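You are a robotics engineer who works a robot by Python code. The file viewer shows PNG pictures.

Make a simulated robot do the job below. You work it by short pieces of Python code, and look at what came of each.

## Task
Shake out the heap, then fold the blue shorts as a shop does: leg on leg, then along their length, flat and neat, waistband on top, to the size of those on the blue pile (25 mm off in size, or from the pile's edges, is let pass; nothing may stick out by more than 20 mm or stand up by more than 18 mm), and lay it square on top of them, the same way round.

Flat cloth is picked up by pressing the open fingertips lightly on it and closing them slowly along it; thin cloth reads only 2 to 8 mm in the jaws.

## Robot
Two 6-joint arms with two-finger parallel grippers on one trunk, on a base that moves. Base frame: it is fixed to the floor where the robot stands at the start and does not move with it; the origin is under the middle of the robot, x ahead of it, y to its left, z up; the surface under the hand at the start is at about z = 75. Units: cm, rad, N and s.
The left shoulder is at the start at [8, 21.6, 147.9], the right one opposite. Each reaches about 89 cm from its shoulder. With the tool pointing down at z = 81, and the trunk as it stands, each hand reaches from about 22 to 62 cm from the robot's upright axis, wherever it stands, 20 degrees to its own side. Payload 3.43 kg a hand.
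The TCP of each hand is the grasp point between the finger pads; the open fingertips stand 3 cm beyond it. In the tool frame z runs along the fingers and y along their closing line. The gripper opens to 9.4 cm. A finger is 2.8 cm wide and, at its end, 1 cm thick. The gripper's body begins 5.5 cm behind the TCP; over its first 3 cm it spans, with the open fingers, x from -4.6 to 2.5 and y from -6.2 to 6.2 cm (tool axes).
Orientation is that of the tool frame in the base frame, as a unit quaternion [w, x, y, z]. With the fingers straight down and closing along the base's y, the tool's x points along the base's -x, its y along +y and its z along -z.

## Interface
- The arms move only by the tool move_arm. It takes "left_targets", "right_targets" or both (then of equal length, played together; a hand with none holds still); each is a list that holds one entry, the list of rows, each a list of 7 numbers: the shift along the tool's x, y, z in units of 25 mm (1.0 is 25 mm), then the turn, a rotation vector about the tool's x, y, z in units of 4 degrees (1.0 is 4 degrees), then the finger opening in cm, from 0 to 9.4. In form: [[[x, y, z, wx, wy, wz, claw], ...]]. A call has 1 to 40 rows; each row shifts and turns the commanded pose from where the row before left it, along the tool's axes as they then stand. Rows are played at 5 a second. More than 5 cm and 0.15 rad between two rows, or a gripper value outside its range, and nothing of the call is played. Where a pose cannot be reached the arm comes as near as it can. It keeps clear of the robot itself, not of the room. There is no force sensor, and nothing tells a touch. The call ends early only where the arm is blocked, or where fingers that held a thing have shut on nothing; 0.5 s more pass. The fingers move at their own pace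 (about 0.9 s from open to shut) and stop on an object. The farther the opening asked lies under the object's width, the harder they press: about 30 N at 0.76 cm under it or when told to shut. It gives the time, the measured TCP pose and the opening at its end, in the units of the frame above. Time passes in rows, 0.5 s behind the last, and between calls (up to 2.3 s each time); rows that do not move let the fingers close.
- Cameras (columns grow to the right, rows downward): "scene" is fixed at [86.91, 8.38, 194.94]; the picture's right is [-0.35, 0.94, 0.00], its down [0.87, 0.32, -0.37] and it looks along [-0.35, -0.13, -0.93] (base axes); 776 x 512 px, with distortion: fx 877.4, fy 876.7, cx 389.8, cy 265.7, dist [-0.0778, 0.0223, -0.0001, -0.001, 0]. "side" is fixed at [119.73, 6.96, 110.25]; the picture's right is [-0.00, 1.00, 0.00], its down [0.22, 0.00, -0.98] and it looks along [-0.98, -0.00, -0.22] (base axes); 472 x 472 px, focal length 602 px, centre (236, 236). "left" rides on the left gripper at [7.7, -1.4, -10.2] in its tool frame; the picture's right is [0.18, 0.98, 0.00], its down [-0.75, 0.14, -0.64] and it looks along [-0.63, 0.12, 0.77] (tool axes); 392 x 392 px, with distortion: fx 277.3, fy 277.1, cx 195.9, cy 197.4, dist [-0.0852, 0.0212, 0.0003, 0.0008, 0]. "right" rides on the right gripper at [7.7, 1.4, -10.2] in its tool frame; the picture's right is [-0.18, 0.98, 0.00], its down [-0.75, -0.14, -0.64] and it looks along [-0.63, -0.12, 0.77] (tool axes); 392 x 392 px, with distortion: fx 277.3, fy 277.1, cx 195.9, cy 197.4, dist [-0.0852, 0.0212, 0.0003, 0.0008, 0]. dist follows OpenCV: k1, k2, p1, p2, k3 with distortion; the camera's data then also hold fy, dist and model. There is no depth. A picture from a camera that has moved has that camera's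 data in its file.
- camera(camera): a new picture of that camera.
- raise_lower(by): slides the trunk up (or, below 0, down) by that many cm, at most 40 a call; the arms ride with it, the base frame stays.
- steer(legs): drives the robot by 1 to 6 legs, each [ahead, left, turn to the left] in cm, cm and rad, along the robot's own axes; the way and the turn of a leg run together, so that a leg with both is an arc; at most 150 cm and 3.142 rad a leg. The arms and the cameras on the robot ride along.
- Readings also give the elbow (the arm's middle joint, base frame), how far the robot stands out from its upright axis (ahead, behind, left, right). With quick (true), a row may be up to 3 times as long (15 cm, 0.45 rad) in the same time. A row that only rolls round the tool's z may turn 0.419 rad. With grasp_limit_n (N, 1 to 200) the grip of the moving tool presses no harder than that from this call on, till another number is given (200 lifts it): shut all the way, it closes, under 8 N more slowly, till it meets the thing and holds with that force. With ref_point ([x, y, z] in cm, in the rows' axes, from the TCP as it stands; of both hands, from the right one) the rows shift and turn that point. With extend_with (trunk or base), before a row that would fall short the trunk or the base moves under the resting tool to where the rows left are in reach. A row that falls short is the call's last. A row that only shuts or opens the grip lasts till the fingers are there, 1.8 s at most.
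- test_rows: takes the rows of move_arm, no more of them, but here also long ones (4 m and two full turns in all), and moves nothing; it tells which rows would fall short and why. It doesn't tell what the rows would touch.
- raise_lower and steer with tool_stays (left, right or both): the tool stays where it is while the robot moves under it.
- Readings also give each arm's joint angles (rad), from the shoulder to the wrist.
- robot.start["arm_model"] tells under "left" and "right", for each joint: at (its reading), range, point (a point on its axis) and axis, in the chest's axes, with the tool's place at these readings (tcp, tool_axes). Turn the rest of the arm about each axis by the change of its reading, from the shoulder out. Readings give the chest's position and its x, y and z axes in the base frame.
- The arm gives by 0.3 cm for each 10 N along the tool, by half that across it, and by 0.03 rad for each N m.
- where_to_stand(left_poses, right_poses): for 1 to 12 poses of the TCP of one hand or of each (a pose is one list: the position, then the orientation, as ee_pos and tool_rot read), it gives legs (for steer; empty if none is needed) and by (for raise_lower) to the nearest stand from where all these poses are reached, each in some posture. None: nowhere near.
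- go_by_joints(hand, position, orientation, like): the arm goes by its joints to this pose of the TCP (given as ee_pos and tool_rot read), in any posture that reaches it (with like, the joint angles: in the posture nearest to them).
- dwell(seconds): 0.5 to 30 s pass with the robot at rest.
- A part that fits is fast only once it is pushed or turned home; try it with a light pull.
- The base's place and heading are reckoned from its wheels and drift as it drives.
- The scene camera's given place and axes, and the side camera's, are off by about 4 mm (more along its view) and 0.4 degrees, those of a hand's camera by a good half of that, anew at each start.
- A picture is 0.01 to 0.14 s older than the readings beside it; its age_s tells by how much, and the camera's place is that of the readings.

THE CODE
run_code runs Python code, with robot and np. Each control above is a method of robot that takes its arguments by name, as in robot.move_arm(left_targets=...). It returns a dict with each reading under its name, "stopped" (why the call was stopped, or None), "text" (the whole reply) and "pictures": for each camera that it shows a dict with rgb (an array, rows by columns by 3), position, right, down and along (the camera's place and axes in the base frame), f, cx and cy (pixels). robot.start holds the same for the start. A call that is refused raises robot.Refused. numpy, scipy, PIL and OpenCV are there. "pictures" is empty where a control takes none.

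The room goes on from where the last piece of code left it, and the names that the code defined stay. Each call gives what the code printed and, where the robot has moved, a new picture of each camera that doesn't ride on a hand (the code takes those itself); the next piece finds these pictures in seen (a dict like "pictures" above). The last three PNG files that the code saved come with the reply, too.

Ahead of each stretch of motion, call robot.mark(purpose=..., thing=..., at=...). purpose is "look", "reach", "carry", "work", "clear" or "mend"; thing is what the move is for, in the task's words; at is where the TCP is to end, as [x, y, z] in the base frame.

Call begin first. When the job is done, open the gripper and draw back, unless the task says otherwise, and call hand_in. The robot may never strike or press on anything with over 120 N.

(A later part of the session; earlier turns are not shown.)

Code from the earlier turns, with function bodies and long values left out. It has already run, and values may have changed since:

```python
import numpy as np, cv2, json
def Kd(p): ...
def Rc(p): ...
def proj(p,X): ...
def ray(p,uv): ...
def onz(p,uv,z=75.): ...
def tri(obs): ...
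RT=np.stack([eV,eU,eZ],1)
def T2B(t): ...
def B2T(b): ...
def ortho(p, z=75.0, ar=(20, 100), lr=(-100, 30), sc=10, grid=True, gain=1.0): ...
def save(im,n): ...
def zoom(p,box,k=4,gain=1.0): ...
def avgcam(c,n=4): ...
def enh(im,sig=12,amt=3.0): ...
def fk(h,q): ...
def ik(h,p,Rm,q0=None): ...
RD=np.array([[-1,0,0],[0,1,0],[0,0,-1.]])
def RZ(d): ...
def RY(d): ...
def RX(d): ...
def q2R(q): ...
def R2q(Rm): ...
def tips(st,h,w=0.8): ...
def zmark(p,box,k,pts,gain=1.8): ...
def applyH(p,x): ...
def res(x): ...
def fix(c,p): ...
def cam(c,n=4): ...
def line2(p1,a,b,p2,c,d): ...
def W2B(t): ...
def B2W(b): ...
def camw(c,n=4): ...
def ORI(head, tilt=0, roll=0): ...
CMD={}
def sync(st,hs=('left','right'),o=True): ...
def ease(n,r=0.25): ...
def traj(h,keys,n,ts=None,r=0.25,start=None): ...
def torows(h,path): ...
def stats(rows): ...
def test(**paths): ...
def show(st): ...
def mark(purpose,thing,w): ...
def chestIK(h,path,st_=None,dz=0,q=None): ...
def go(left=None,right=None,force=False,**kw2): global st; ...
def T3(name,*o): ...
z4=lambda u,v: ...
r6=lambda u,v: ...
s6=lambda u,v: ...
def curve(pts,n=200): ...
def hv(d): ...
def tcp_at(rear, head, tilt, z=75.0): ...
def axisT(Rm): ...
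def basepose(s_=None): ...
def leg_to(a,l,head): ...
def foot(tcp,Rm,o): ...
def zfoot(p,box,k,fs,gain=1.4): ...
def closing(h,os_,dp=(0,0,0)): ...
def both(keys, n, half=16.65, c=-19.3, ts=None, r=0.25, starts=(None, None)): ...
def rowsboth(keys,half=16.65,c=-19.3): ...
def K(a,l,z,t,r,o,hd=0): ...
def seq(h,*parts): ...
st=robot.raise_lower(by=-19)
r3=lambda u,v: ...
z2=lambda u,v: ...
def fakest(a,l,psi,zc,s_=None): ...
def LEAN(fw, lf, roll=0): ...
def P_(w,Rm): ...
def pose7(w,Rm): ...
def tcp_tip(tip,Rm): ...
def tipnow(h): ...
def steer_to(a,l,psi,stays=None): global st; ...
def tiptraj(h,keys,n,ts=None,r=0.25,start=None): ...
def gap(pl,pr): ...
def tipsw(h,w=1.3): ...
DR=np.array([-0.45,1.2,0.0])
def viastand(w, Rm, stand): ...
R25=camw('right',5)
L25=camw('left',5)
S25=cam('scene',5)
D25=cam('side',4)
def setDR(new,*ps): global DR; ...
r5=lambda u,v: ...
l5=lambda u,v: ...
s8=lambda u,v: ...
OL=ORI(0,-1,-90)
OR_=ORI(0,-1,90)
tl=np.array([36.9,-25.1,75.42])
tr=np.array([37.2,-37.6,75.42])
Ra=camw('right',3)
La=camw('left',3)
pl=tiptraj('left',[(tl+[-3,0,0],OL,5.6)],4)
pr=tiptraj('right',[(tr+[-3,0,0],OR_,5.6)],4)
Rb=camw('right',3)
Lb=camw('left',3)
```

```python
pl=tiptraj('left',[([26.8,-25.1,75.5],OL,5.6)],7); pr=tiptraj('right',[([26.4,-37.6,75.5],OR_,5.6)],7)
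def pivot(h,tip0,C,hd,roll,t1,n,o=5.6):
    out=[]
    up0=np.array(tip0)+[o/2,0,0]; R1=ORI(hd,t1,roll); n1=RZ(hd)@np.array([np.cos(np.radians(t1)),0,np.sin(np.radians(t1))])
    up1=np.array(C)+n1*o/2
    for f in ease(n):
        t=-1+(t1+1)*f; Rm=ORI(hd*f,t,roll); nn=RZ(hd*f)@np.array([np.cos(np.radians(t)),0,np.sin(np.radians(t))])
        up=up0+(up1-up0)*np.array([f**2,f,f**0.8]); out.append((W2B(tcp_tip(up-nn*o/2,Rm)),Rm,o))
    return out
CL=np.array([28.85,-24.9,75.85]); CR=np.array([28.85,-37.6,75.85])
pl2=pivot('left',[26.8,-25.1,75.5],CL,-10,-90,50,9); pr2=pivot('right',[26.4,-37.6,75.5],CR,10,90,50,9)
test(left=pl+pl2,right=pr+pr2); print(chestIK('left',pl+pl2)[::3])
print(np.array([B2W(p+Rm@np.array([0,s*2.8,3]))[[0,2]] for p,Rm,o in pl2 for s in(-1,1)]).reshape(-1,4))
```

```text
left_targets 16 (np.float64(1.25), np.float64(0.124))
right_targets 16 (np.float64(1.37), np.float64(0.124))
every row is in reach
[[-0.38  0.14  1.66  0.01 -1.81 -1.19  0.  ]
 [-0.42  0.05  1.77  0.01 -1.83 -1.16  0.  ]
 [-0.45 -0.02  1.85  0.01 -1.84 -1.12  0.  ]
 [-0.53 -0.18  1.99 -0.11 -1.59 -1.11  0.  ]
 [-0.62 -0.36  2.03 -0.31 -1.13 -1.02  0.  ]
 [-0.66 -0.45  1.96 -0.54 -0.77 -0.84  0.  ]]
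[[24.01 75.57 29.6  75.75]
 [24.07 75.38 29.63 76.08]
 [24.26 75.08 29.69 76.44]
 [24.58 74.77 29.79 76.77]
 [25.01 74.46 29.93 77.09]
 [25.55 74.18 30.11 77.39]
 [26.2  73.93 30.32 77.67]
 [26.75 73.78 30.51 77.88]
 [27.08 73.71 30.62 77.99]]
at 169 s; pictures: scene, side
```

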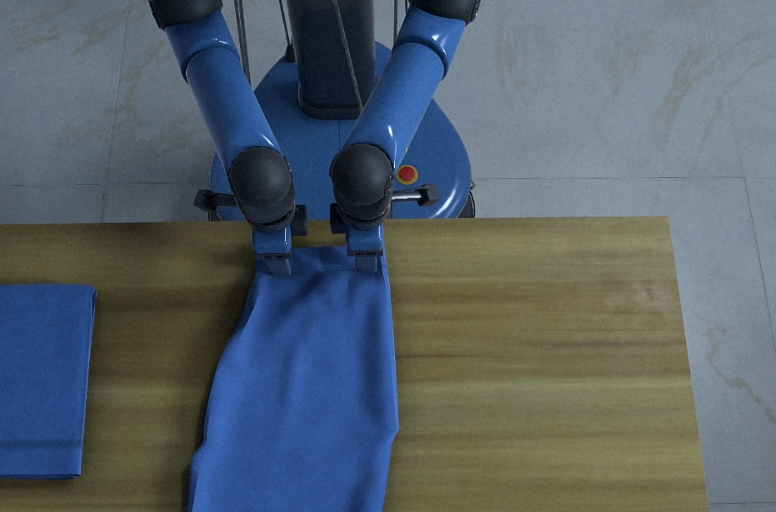

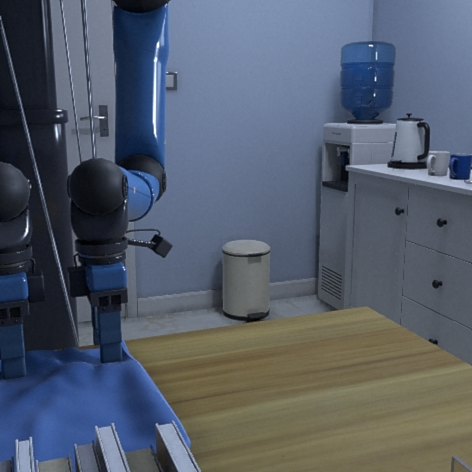

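```python
go(left=pl+pl2,right=pr+pr2)
Rb=camw('right',3); Lb=camw('left',3); S26=cam('scene',3)
save(np.hstack([zoom(Rb,(60,20,330,240),3,1.7),zoom(Lb,(60,20,330,240),3,1.6)]),'c.png')
```

```text
left W [ 26.52 -24.57  77.74] err [-0.06 -0.07 -0.04] rot err 0.2 open 5.51 q [-0.67, -0.454, 0.0, 1.962, -0.539, -0.777, -0.834]
right W [ 26.58 -38.07  77.74] err [-0.01 -0.07 -0.04] rot err 0.2 open 5.62 q [-0.698, -0.443, 0.0, 1.955, -0.569, -0.798, -0.794]
clock 172.2 chest [-11.69 -31.76 130.84] stopped None
["left joints allow a turn about the tool's z of: [2.094, -3.84]", "right joints allow a turn about the tool's z of: [3.665, -2.094]"]
at 172 s; pictures: scene, side, c.png
```

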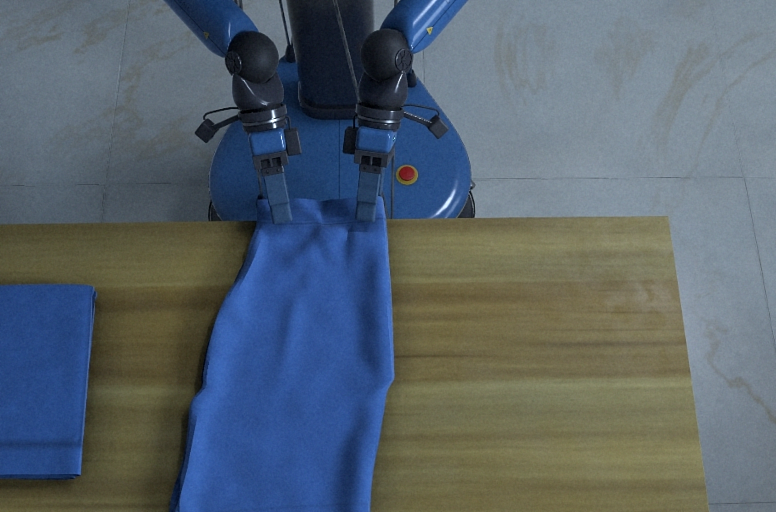

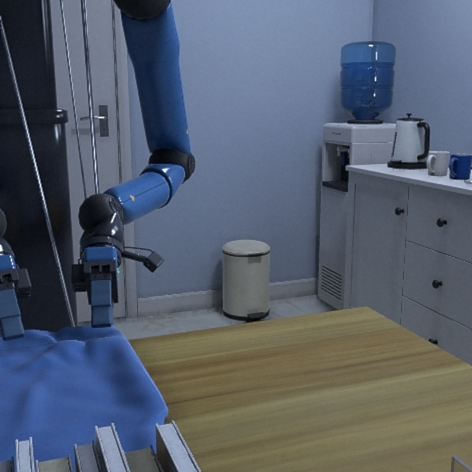

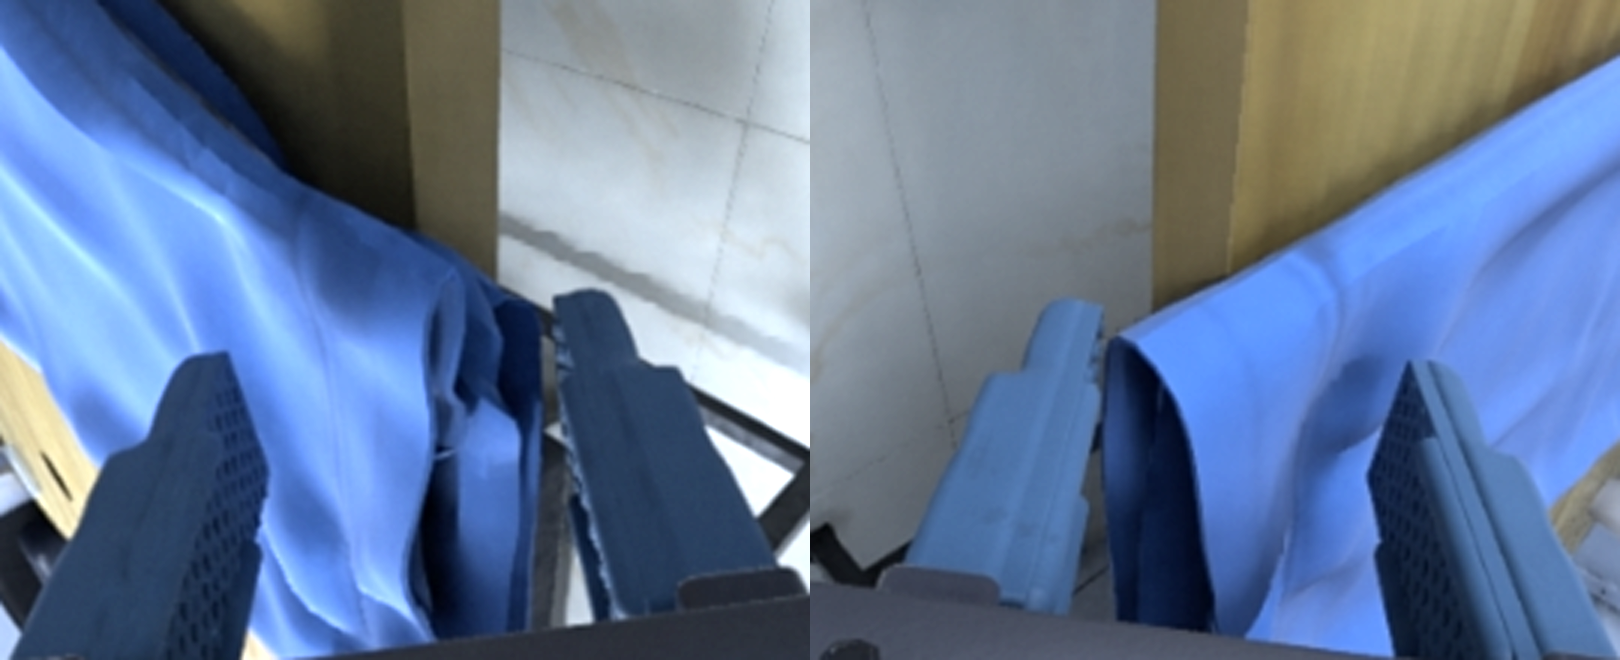

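```python
go(left=closing('left',[2.5,0]),right=closing('right',[2.5,0]))
mark("work","blue shorts (fold along their length)",[49.8,-24.9,81.3])
if min(st['left_opening'],st['right_opening'])>0.35:
    st=robot.raise_lower(by=17); sync(st,o=False); show(st)
    print(tipnow('left'),tipnow('right'))
    pl=tiptraj('left',[([22,-24.9,97],ORI(-10,35,-90),0)],7); pr=tiptraj('right',[([22,-37.6,97],ORI(10,35,90),0)],7)
    print(chestIK('left',pl)[-1])
    go(left=pl,right=pr)
Rb=camw('right',3); Lb=camw('left',3); S27=cam('scene',4); D27=cam('side',3)
save(np.hstack([zoom(Rb,(0,0,392,260),2,1.7),zoom(Lb,(0,0,392,260),2,1.6)]),'c.png')
save(ortho(S27,75.7,(10,74),(-66,0),16,gain=1.7),'b.png')
```

```text
left W [ 26.61 -24.58  77.77] err [ 0.02 -0.07 -0.01] rot err 0.2 open 0.68 q [-0.667, -0.452, 0.0, 1.96, -0.538, -0.775, -0.84]
right W [ 26.59 -38.04  77.77] err [ 0.   -0.04 -0.01] rot err 0.2 open 0.87 q [-0.698, -0.443, 0.0, 1.953, -0.571, -0.796, -0.792]
clock 182.3 chest [-11.7  -31.76 130.84] stopped None
["left joints allow a turn about the tool's z of: [2.094, -3.84]", "right joints allow a turn about the tool's z of: [3.665, -2.094]"]
left W [ 26.64 -24.61  94.7 ] err [0. 0. 0.] rot err 0.0 open 0.65 q [-0.667, -0.452, 0.0, 1.96, -0.534, -0.775, -0.841]
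right W [ 26.65 -38.1   94.65] err [0. 0. 0.] rot err 0.0 open 0.84 q [-0.695, -0.443, 0.0, 1.953, -0.565, -0.794, -0.798]
clock 185.0 chest [-11.63 -31.77 147.82] stopped None
[ 28.89 -25.01  92.76] [ 28.91 -37.69  92.72]
[-0.79 -0.51  2.25 -0.35 -1.24 -0.94  0.  ]
left W [ 20.25 -24.56  99.49] err [-0.05  0.04  0.03] rot err 0.4 open 0.65 q [-0.787, -0.51, 0.0, 2.255, -0.356, -1.239, -0.93]
right W [ 20.24 -37.84  99.53] err [-0.06  0.06  0.07] rot err 0.1 open 0.84 q [-0.827, -0.489, 0.0, 2.244, -0.377, -1.272, -0.888]
clock 186.9 chest [-11.66 -31.77 147.83] stopped None
["left joints allow a turn about the tool's z of: [2.094, -3.84]", "right joints allow a turn about the tool's z of: [3.84, -2.094]"]
at 187 s; pictures: scene, side, c.png, b.png
```

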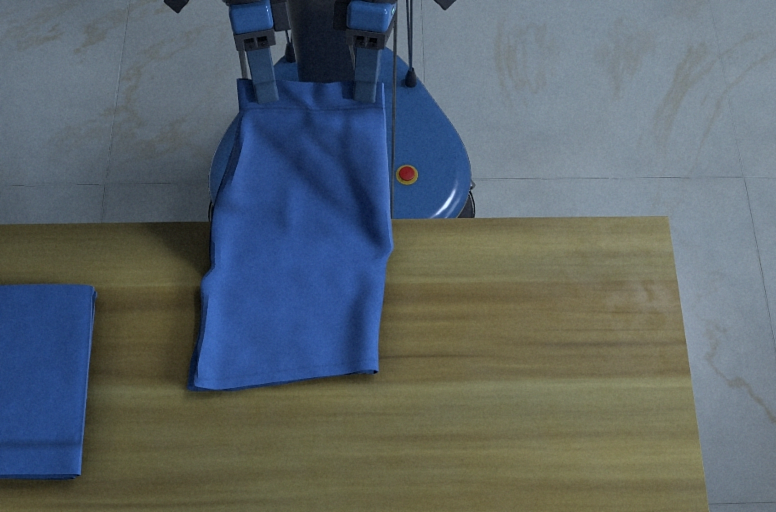

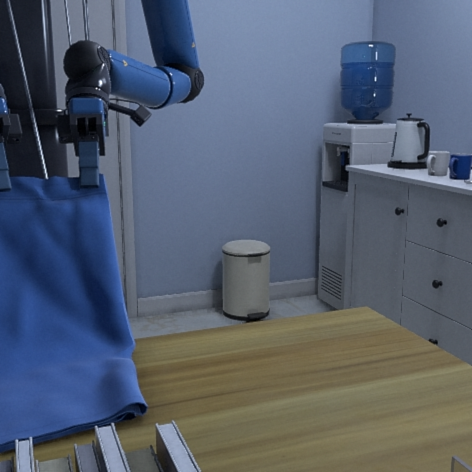

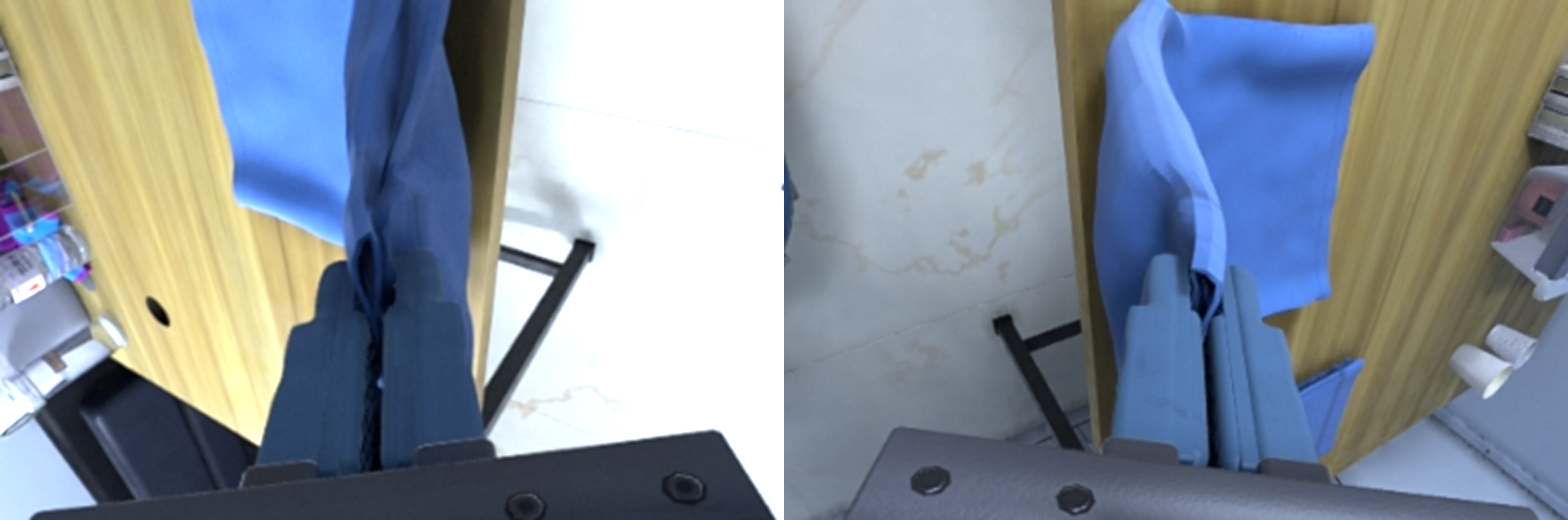

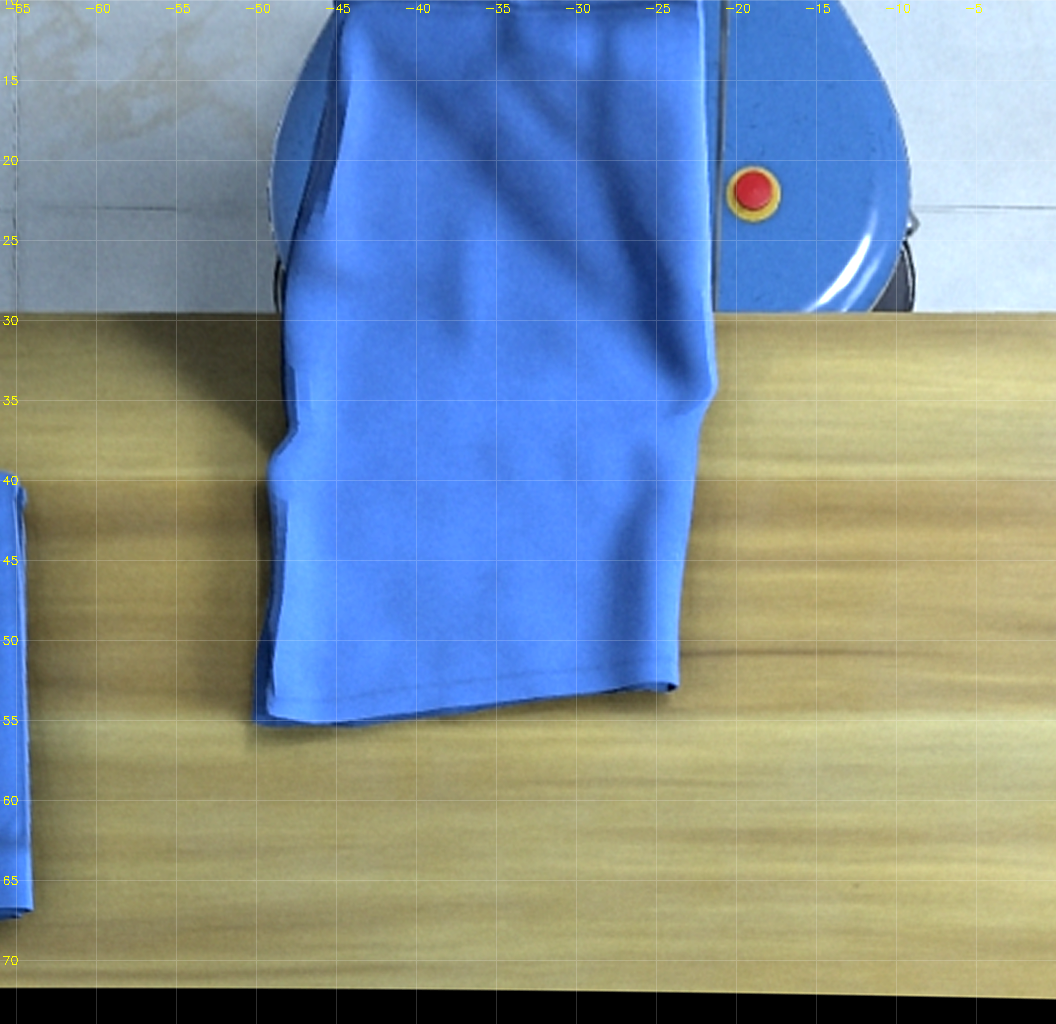

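```python
pl=tiptraj('left',[([18.8,-24.9,101.8],ORI(-18,22,-72-0),0)],6); pr=tiptraj('right',[([18.5,-37.6,102.3],ORI(18,22,72),0)],6)
OLa=LEAN(24,-9,-92); ORa=LEAN(24,9,92)
print(B2T(CMD['left'][1][:,0]),B2T(OLa[:,0]),B2T(CMD['left'][1][:,2]),B2T(OLa[:,2]))
pl=tiptraj('left',[([18.8,-24.9,101.8],OLa,0)],6); pr=tiptraj('right',[([18.5,-37.6,102.3],ORa,0)],6)
print(chestIK('left',pl)[-1],chestIK('right',pr)[-1])
test(left=pl,right=pr)
```

```text
[ 0.17  0.98 -0.  ] [ 0.03  0.99 -0.14] [ 0.56 -0.1  -0.82] [ 0.41 -0.14 -0.9 ]
[-0.72 -0.48  2.45 -0.16 -1.56 -0.89  0.  ] [-0.77 -0.46  2.46 -0.18 -1.59 -0.84  0.  ]
left_targets 6 (np.float64(1.18), np.float64(0.055))
right_targets 6 (np.float64(1.3), np.float64(0.055))
every row is in reach
at 187 s; pictures: scene, side
```

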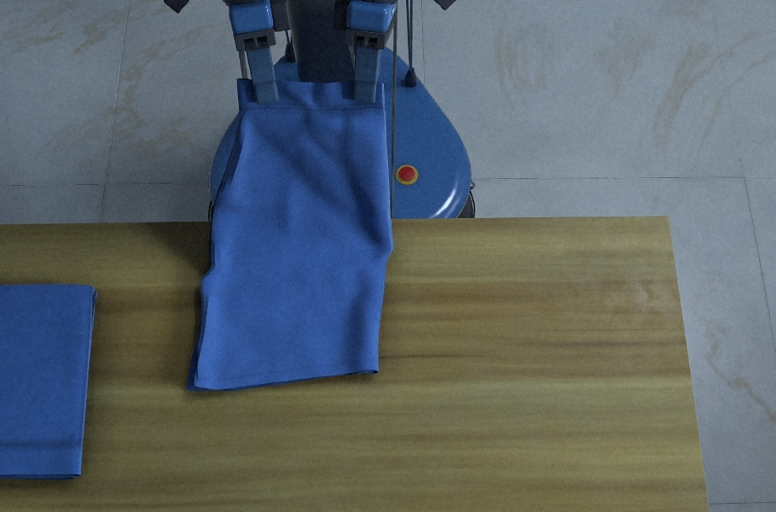

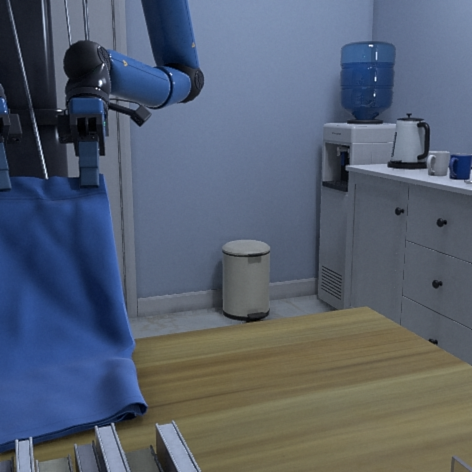

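```python
def GR(h,t,hd=10,t0=50):
    s=-1 if h=='left' else 1
    return RT@RY(-(t-t0))@RZ(s*hd)@RY(-t0)@RZ(s*90)@RD
pl=tiptraj('left',[([18.8,-24.9,101.8],GR('left',24),0)],6); pr=tiptraj('right',[([18.5,-37.6,102.3],GR('right',24),0)],6)
go(left=pl,right=pr)
S27=cam('scene',4); D27=cam('side',3); Lb=camw('left',3)
save(ortho(S27,75.7,(10,64),(-66,0),16,gain=1.7),'b.png')
save(zoom(Lb,(0,0,392,260),2,1.6),'c.png')
```

```text
left W [ 17.52 -24.48 104.55] err [-0.09  0.02  0.02] rot err 0.3 open 0.65 q [-0.731, -0.469, 0.0, 2.452, -0.168, -1.578, -1.018]
right W [ 17.27 -37.94 105.17] err [-0.04  0.06  0.14] rot err 0.1 open 0.8 q [-0.777, -0.449, 0.0, 2.461, -0.185, -1.62, -0.977]
clock 189.0 chest [-11.65 -31.77 147.83] stopped None
["left joints allow a turn about the tool's z of: [1.92, -4.014]", "right joints allow a turn about the tool's z of: [3.84, -1.92]"]
at 189 s; pictures: scene, side, b.png, c.png
```

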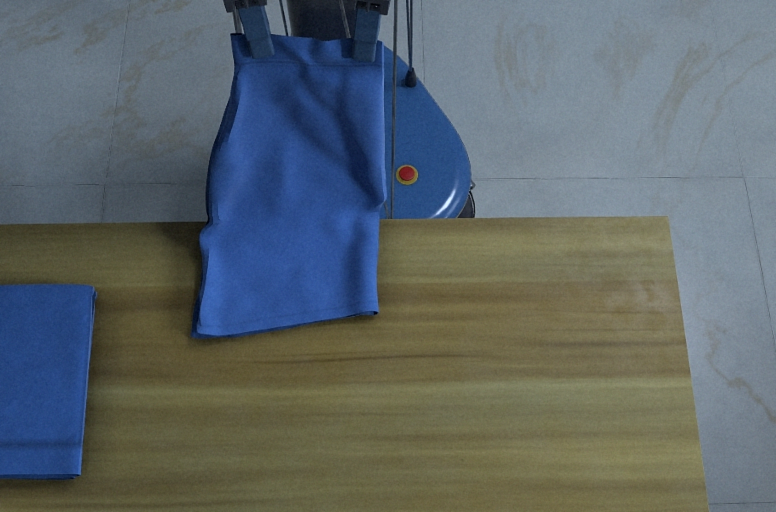

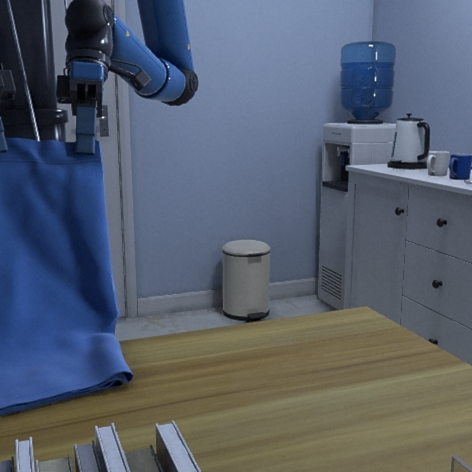

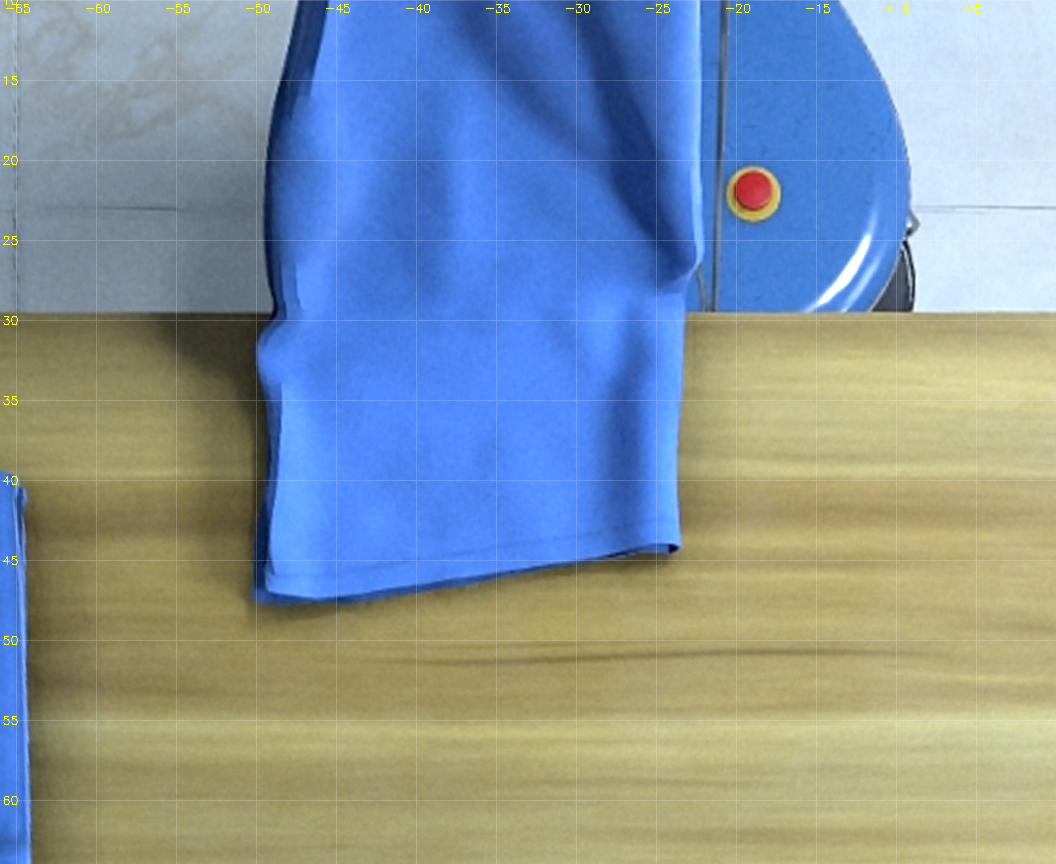

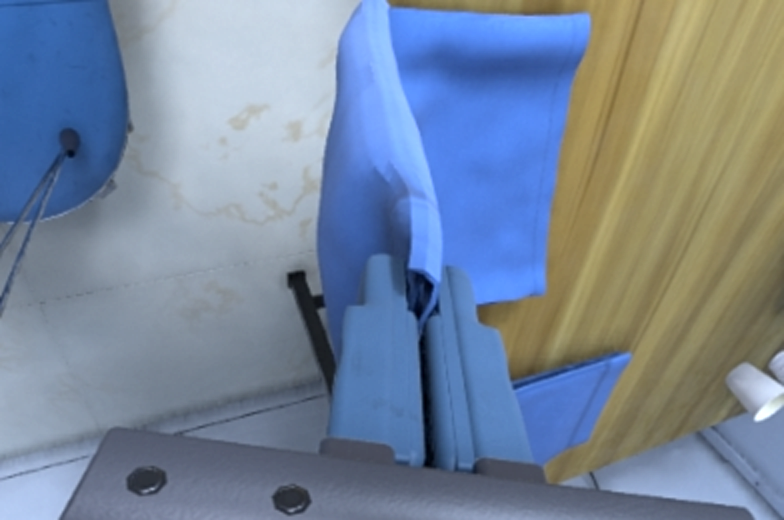

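```python
def bothtip(keys,n,ll=-24.9,lr=-37.6,ts=None,r=0.25,st_=(None,None),hd=10,t0=50):
    pl=tiptraj('left',[([a,ll,z],GR('left',t,hd,t0),o) for a,z,t,o in keys],n,ts,r,st_[0])
    pr=tiptraj('right',[([a,lr,z],GR('right',t,hd,t0),o) for a,z,t,o in keys],n,ts,r,st_[1])
    return pl,pr
pl,pr=bothtip([(25.5,100.5,22,0),(33.5,98.5,14,0),(41,93.5,4,0),(47.3,86,-2,0)],16)
print(chestIK('left',pl)[::3])
go(left=pl,right=pr)
S28=cam('scene',4); D28=cam('side',3); Lb=camw('left',3); Rb=camw('right',3)
save(ortho(S28,76.2,(14,64),(-66,0),16,gain=1.7),'b.png')
save(np.hstack([zoom(Rb,(0,0,392,260),2,1.7),zoom(Lb,(0,0,392,260),2,1.6)]),'c.png')
```

```text
[[-0.69 -0.44  2.43 -0.14 -1.59 -1.06  0.  ]
 [-0.52 -0.29  2.3  -0.07 -1.62 -1.21  0.  ]
 [-0.36 -0.03  2.03  0.04 -1.72 -1.33  0.  ]
 [-0.28  0.21  1.63  0.1  -1.7  -1.39  0.  ]
 [-0.24  0.42  1.15  0.13 -1.54 -1.45  0.  ]
 [-0.22  0.59  0.77  0.14 -1.37 -1.49  0.  ]]
left W [ 47.38 -24.39  89.13] err [-0.05  0.12  0.16] rot err 0.2 open 0.65 q [-0.222, 0.579, 0.0, 0.787, 0.141, -1.379, -1.492]
right W [ 47.34 -38.01  89.13] err [-0.08 -0.01  0.16] rot err 0.2 open 0.8 q [-0.232, 0.581, 0.0, 0.784, 0.145, -1.377, -1.47]
clock 193.2 chest [-11.68 -31.77 147.83] stopped None
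["left joints allow a turn about the tool's z of: [1.396, -4.363]", "right joints allow a turn about the tool's z of: [4.363, -1.396]"]
at 193 s; pictures: scene, side, b.png, c.png
```

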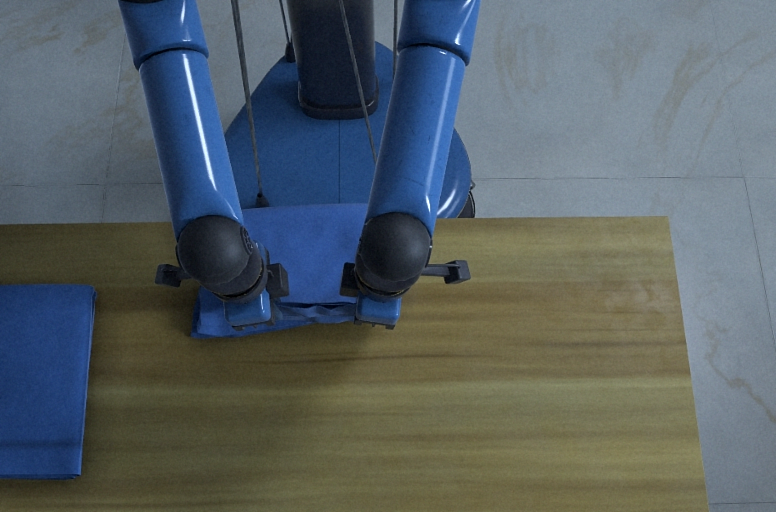

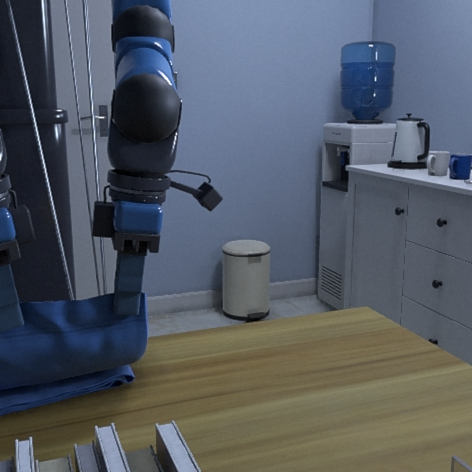

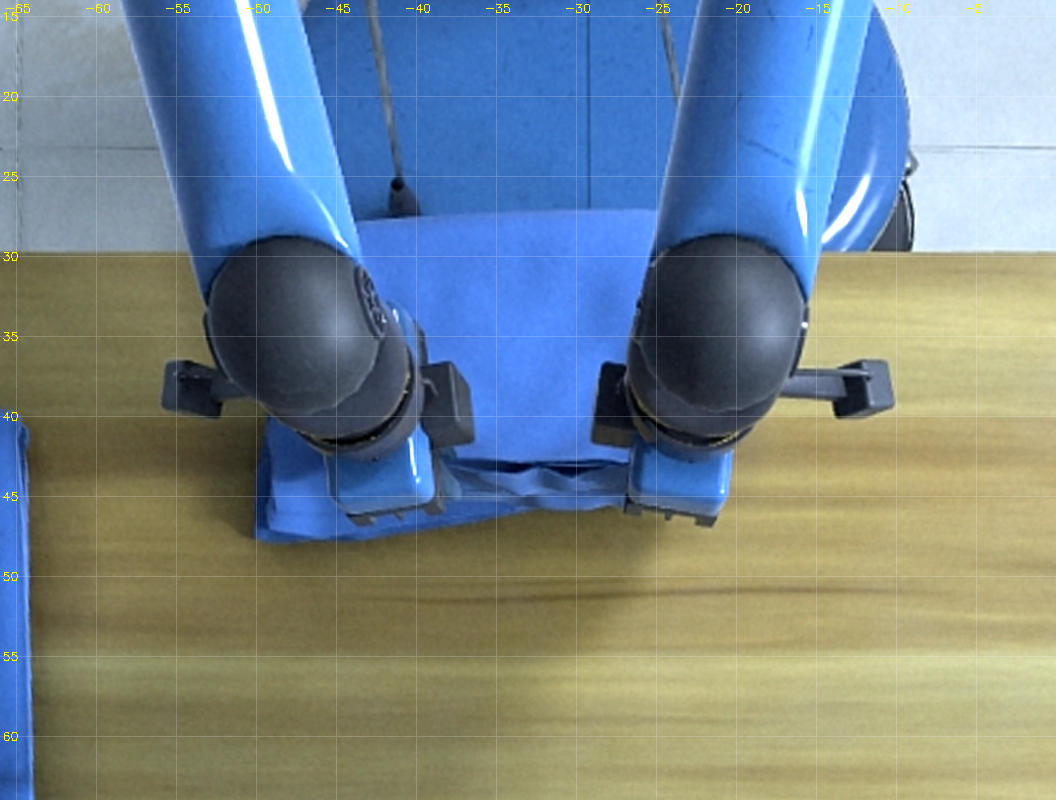

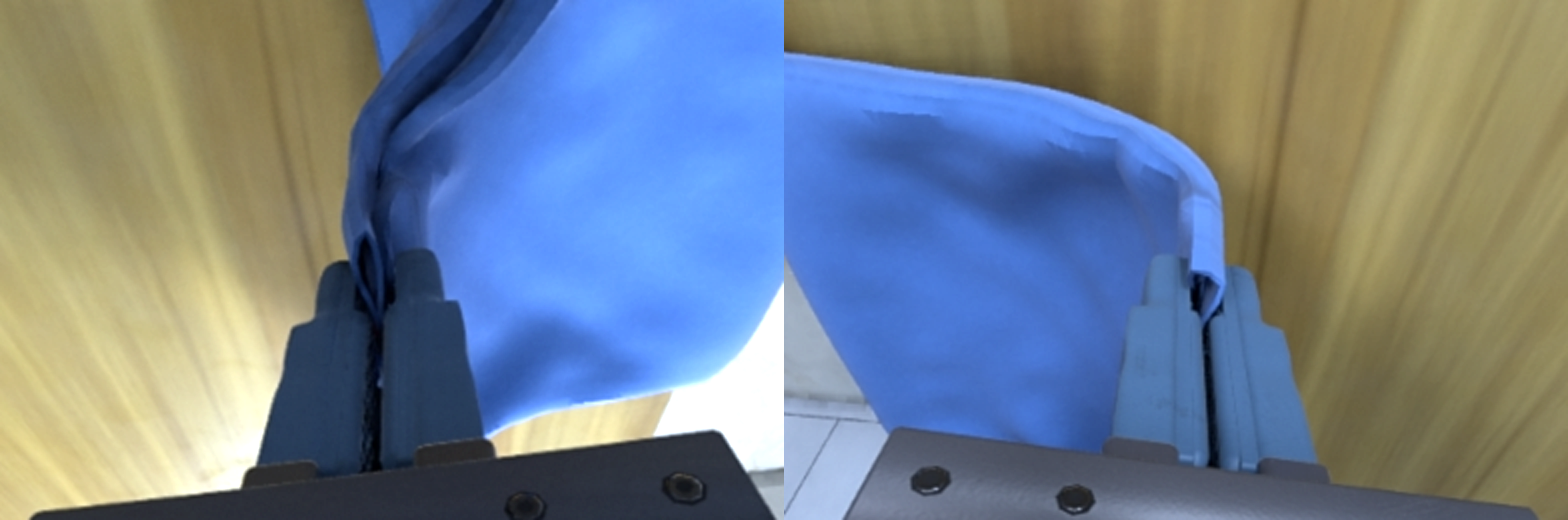

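```python
st=robot.raise_lower(by=-9,tool_stays='both'); sync(st,o=False); show(st)
pl,pr=bothtip([(50,81.2,-8,0)],5)
go(left=pl,right=pr)
S28=cam('scene',4); D28=cam('side',3); Lb=camw('left',3); Rb=camw('right',3)
save(ortho(S28,76.5,(14,64),(-66,0),16,gain=1.7),'b.png')
save(np.hstack([zoom(Rb,(0,0,392,260),2,1.7),zoom(Lb,(0,0,392,260),2,1.6)]),'c.png')
save(zoom(D28,(0,290,220,440),5,2.2),'a.png')
```

```text
left W [ 47.4  -24.43  89.11] err [0. 0. 0.] rot err 0.0 open 0.65 q [-0.223, 0.524, 0.0, 1.166, 0.14, -1.698, -1.447]
right W [ 47.39 -38.    89.16] err [0. 0. 0.] rot err 0.0 open 0.8 q [-0.232, 0.524, 0.0, 1.164, 0.143, -1.698, -1.424]
clock 195.2 chest [-11.65 -31.76 138.91] stopped None
left W [ 50.41 -24.45  84.17] err [-0.02  0.05  0.03] rot err 0.1 open 0.65 q [-0.204, 0.812, 0.0, 0.476, 0.162, -1.408, -1.511]
right W [ 50.42 -38.01  84.14] err [-0.01 -0.01 -0.  ] rot err 0.2 open 0.8 q [-0.211, 0.813, 0.0, 0.471, 0.166, -1.401, -1.492]
clock 196.8 chest [-11.68 -31.77 138.91] stopped None
["left joints allow a turn about the tool's z of: [1.396, -4.363]", "right joints allow a turn about the tool's z of: [4.363, -1.396]"]
at 197 s; pictures: scene, side, b.png, c.png, a.png
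```

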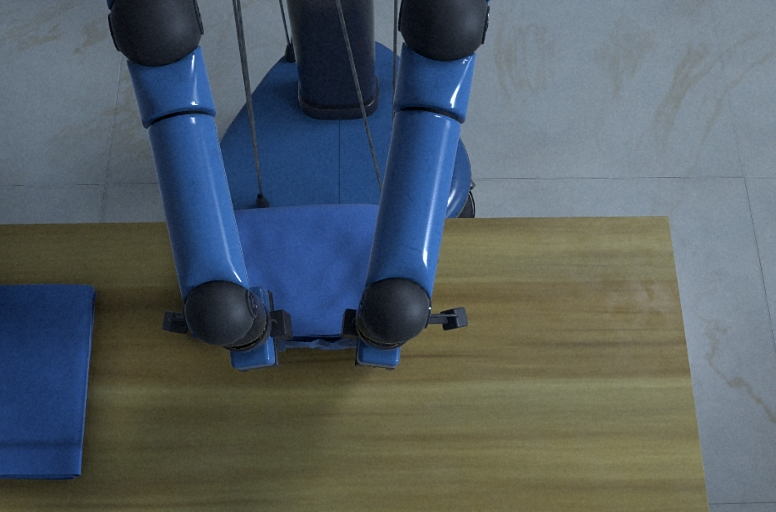

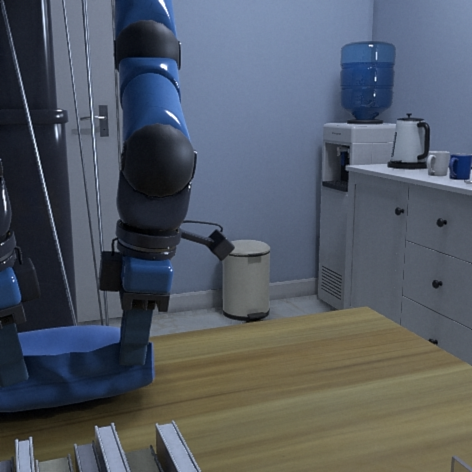

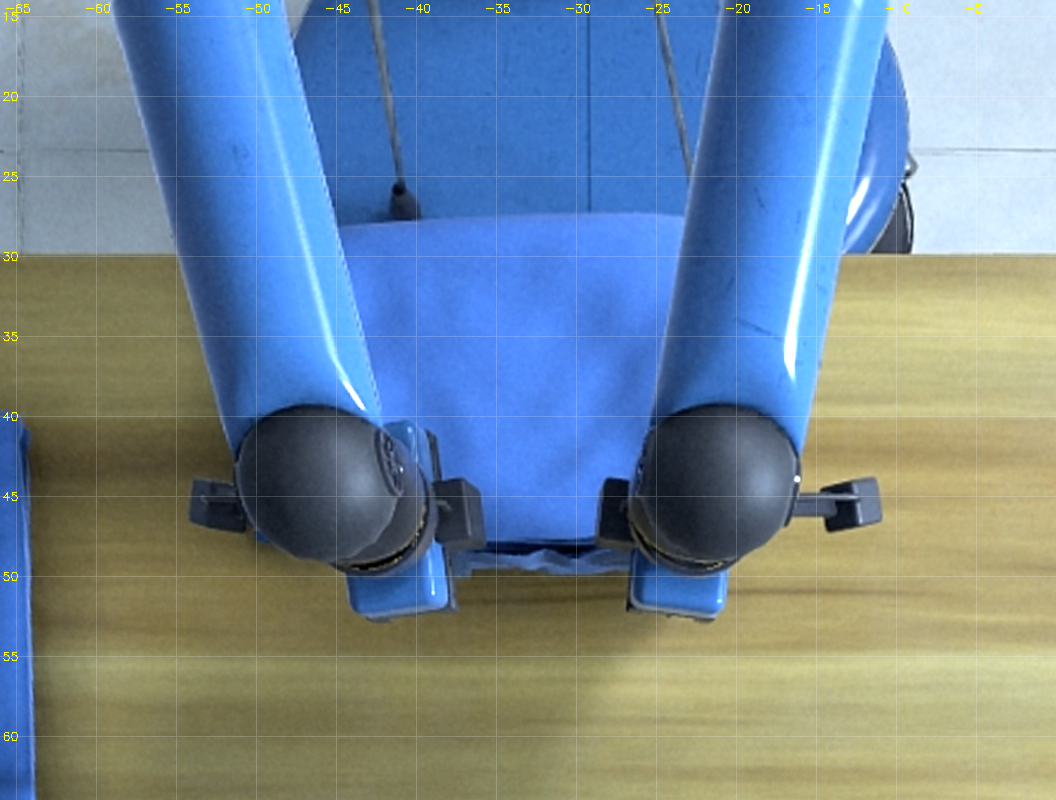

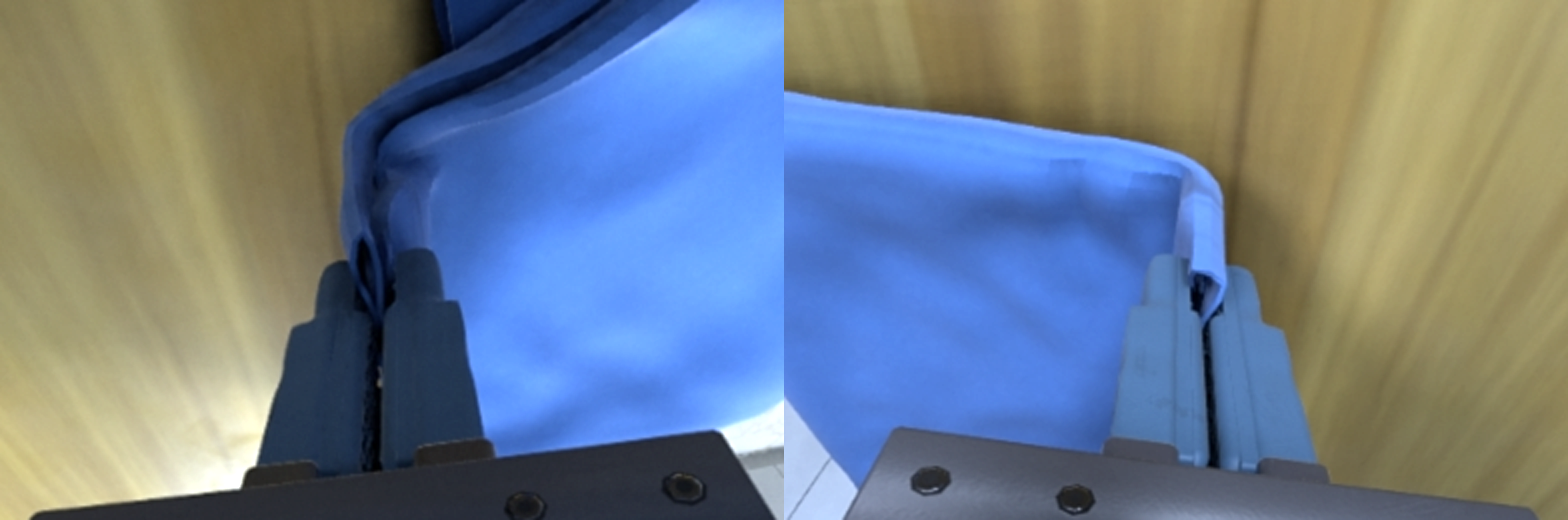

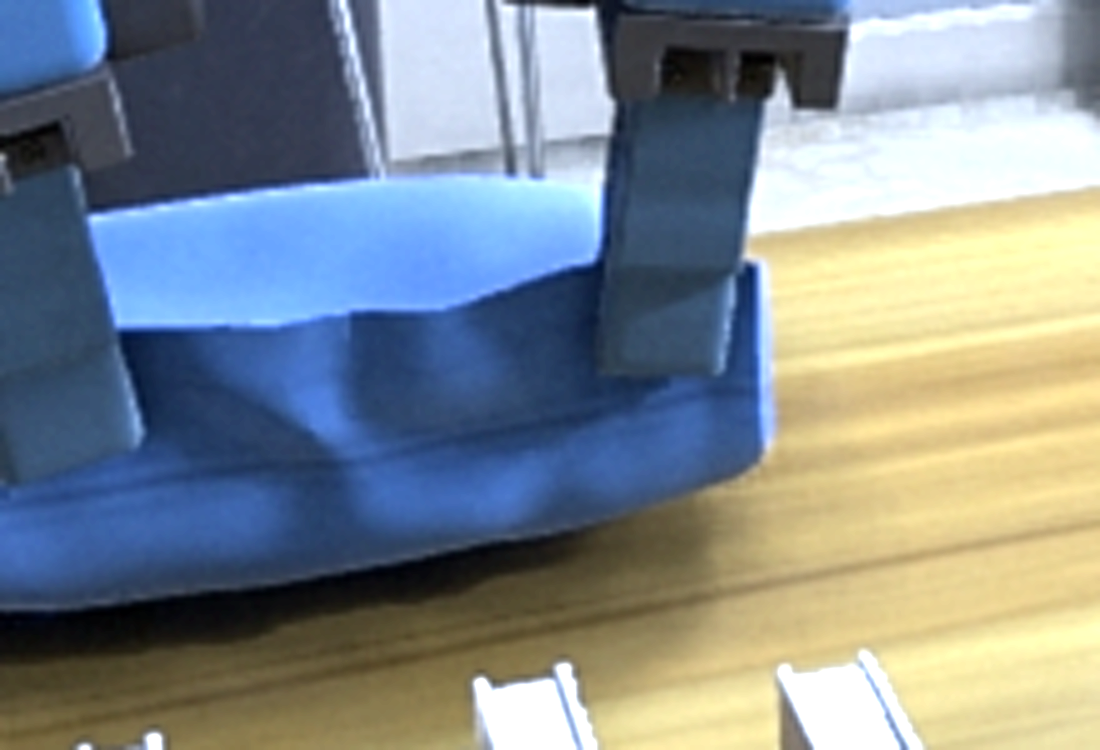

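```python
import inspect
ps=cam('scene',3); pd=cam('side',3); pl=camw('left',2); pr=camw('right',2)
from PIL import Image
save(ps['rgb'],'a.png'); save(pd['rgb'],'b.png'); save(np.hstack([pl['rgb'],pr['rgb']]),'c.png')
```

```text
at 197 s; pictures: a.png, b.png, c.png
```

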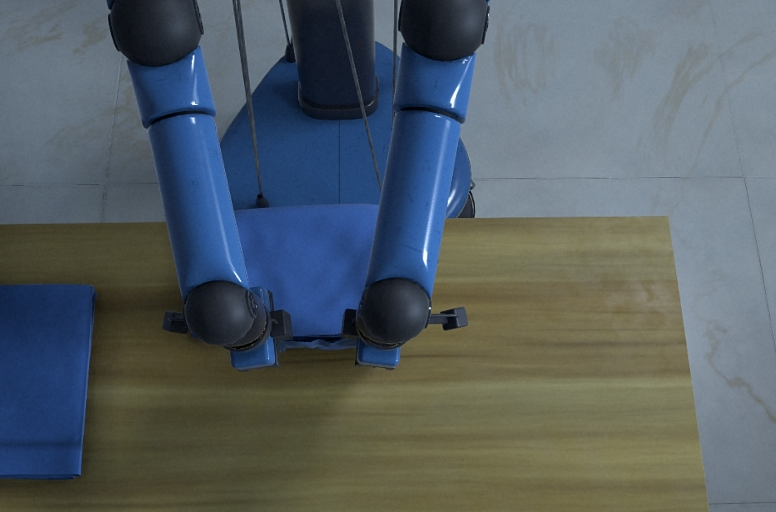

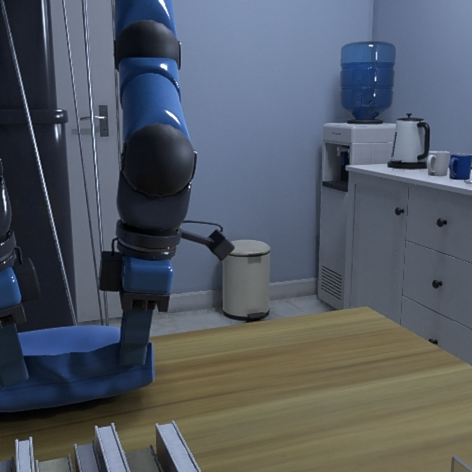

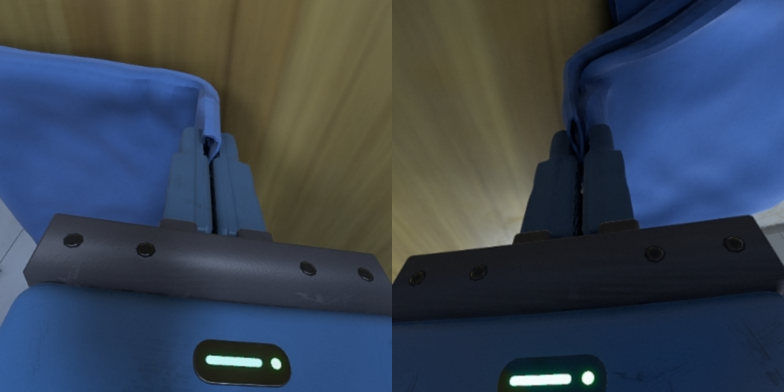

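```python
save(zoom(pd,(0,270,200,440),5,1.5),'a.png')
save(np.hstack([zoom(pl,(0,0,392,260),2,1.2),zoom(pr,(0,0,392,260),2,1.5)]),'b.png')
save(ortho(ps,77,(20,70),(-70,-10),14,gain=1.4),'c.png')
print(st['text'])
```

```text
clock: 196.8
left_ee_pos: [55.86, -5.12, 84.17]
left_tool_rot: [0.019, 0.606, 0.79, -0.097]
left_opening: 0.65
left_joint angles: [-0.204, 0.812, 0.0, 0.476, 0.162, -1.408, -1.511]
left_elbow: [28.6, -6.4, 116.7]
right_ee_pos: [60.73, -17.78, 84.14]
right_tool_rot: [0.017, 0.847, -0.522, -0.098]
right_opening: 0.8
right_joint angles: [-0.211, 0.813, 0.0, 0.471, 0.166, -1.401, -1.492]
right_elbow: [39.9, -35.5, 116.7]
left joints allow a turn about the tool's z of: [1.396, -4.363]
right joints allow a turn about the tool's z of: [4.363, -1.396]
trunk travel left (down, up): [-72.0, 12.0]
robot x, y, heading: [0.65, -34.3, 0.375]
stands out: [70.0, 40.0, 36.0, 37.0]
chest position: [0.51, -34.21, 138.91]
chest axes: [[0.9319, 0.3628, 0.0], [-0.3628, 0.9319, 0.0], [0.0, 0.0, 1.0]]
at 197 s; pictures: a.png, b.png, c.png
```

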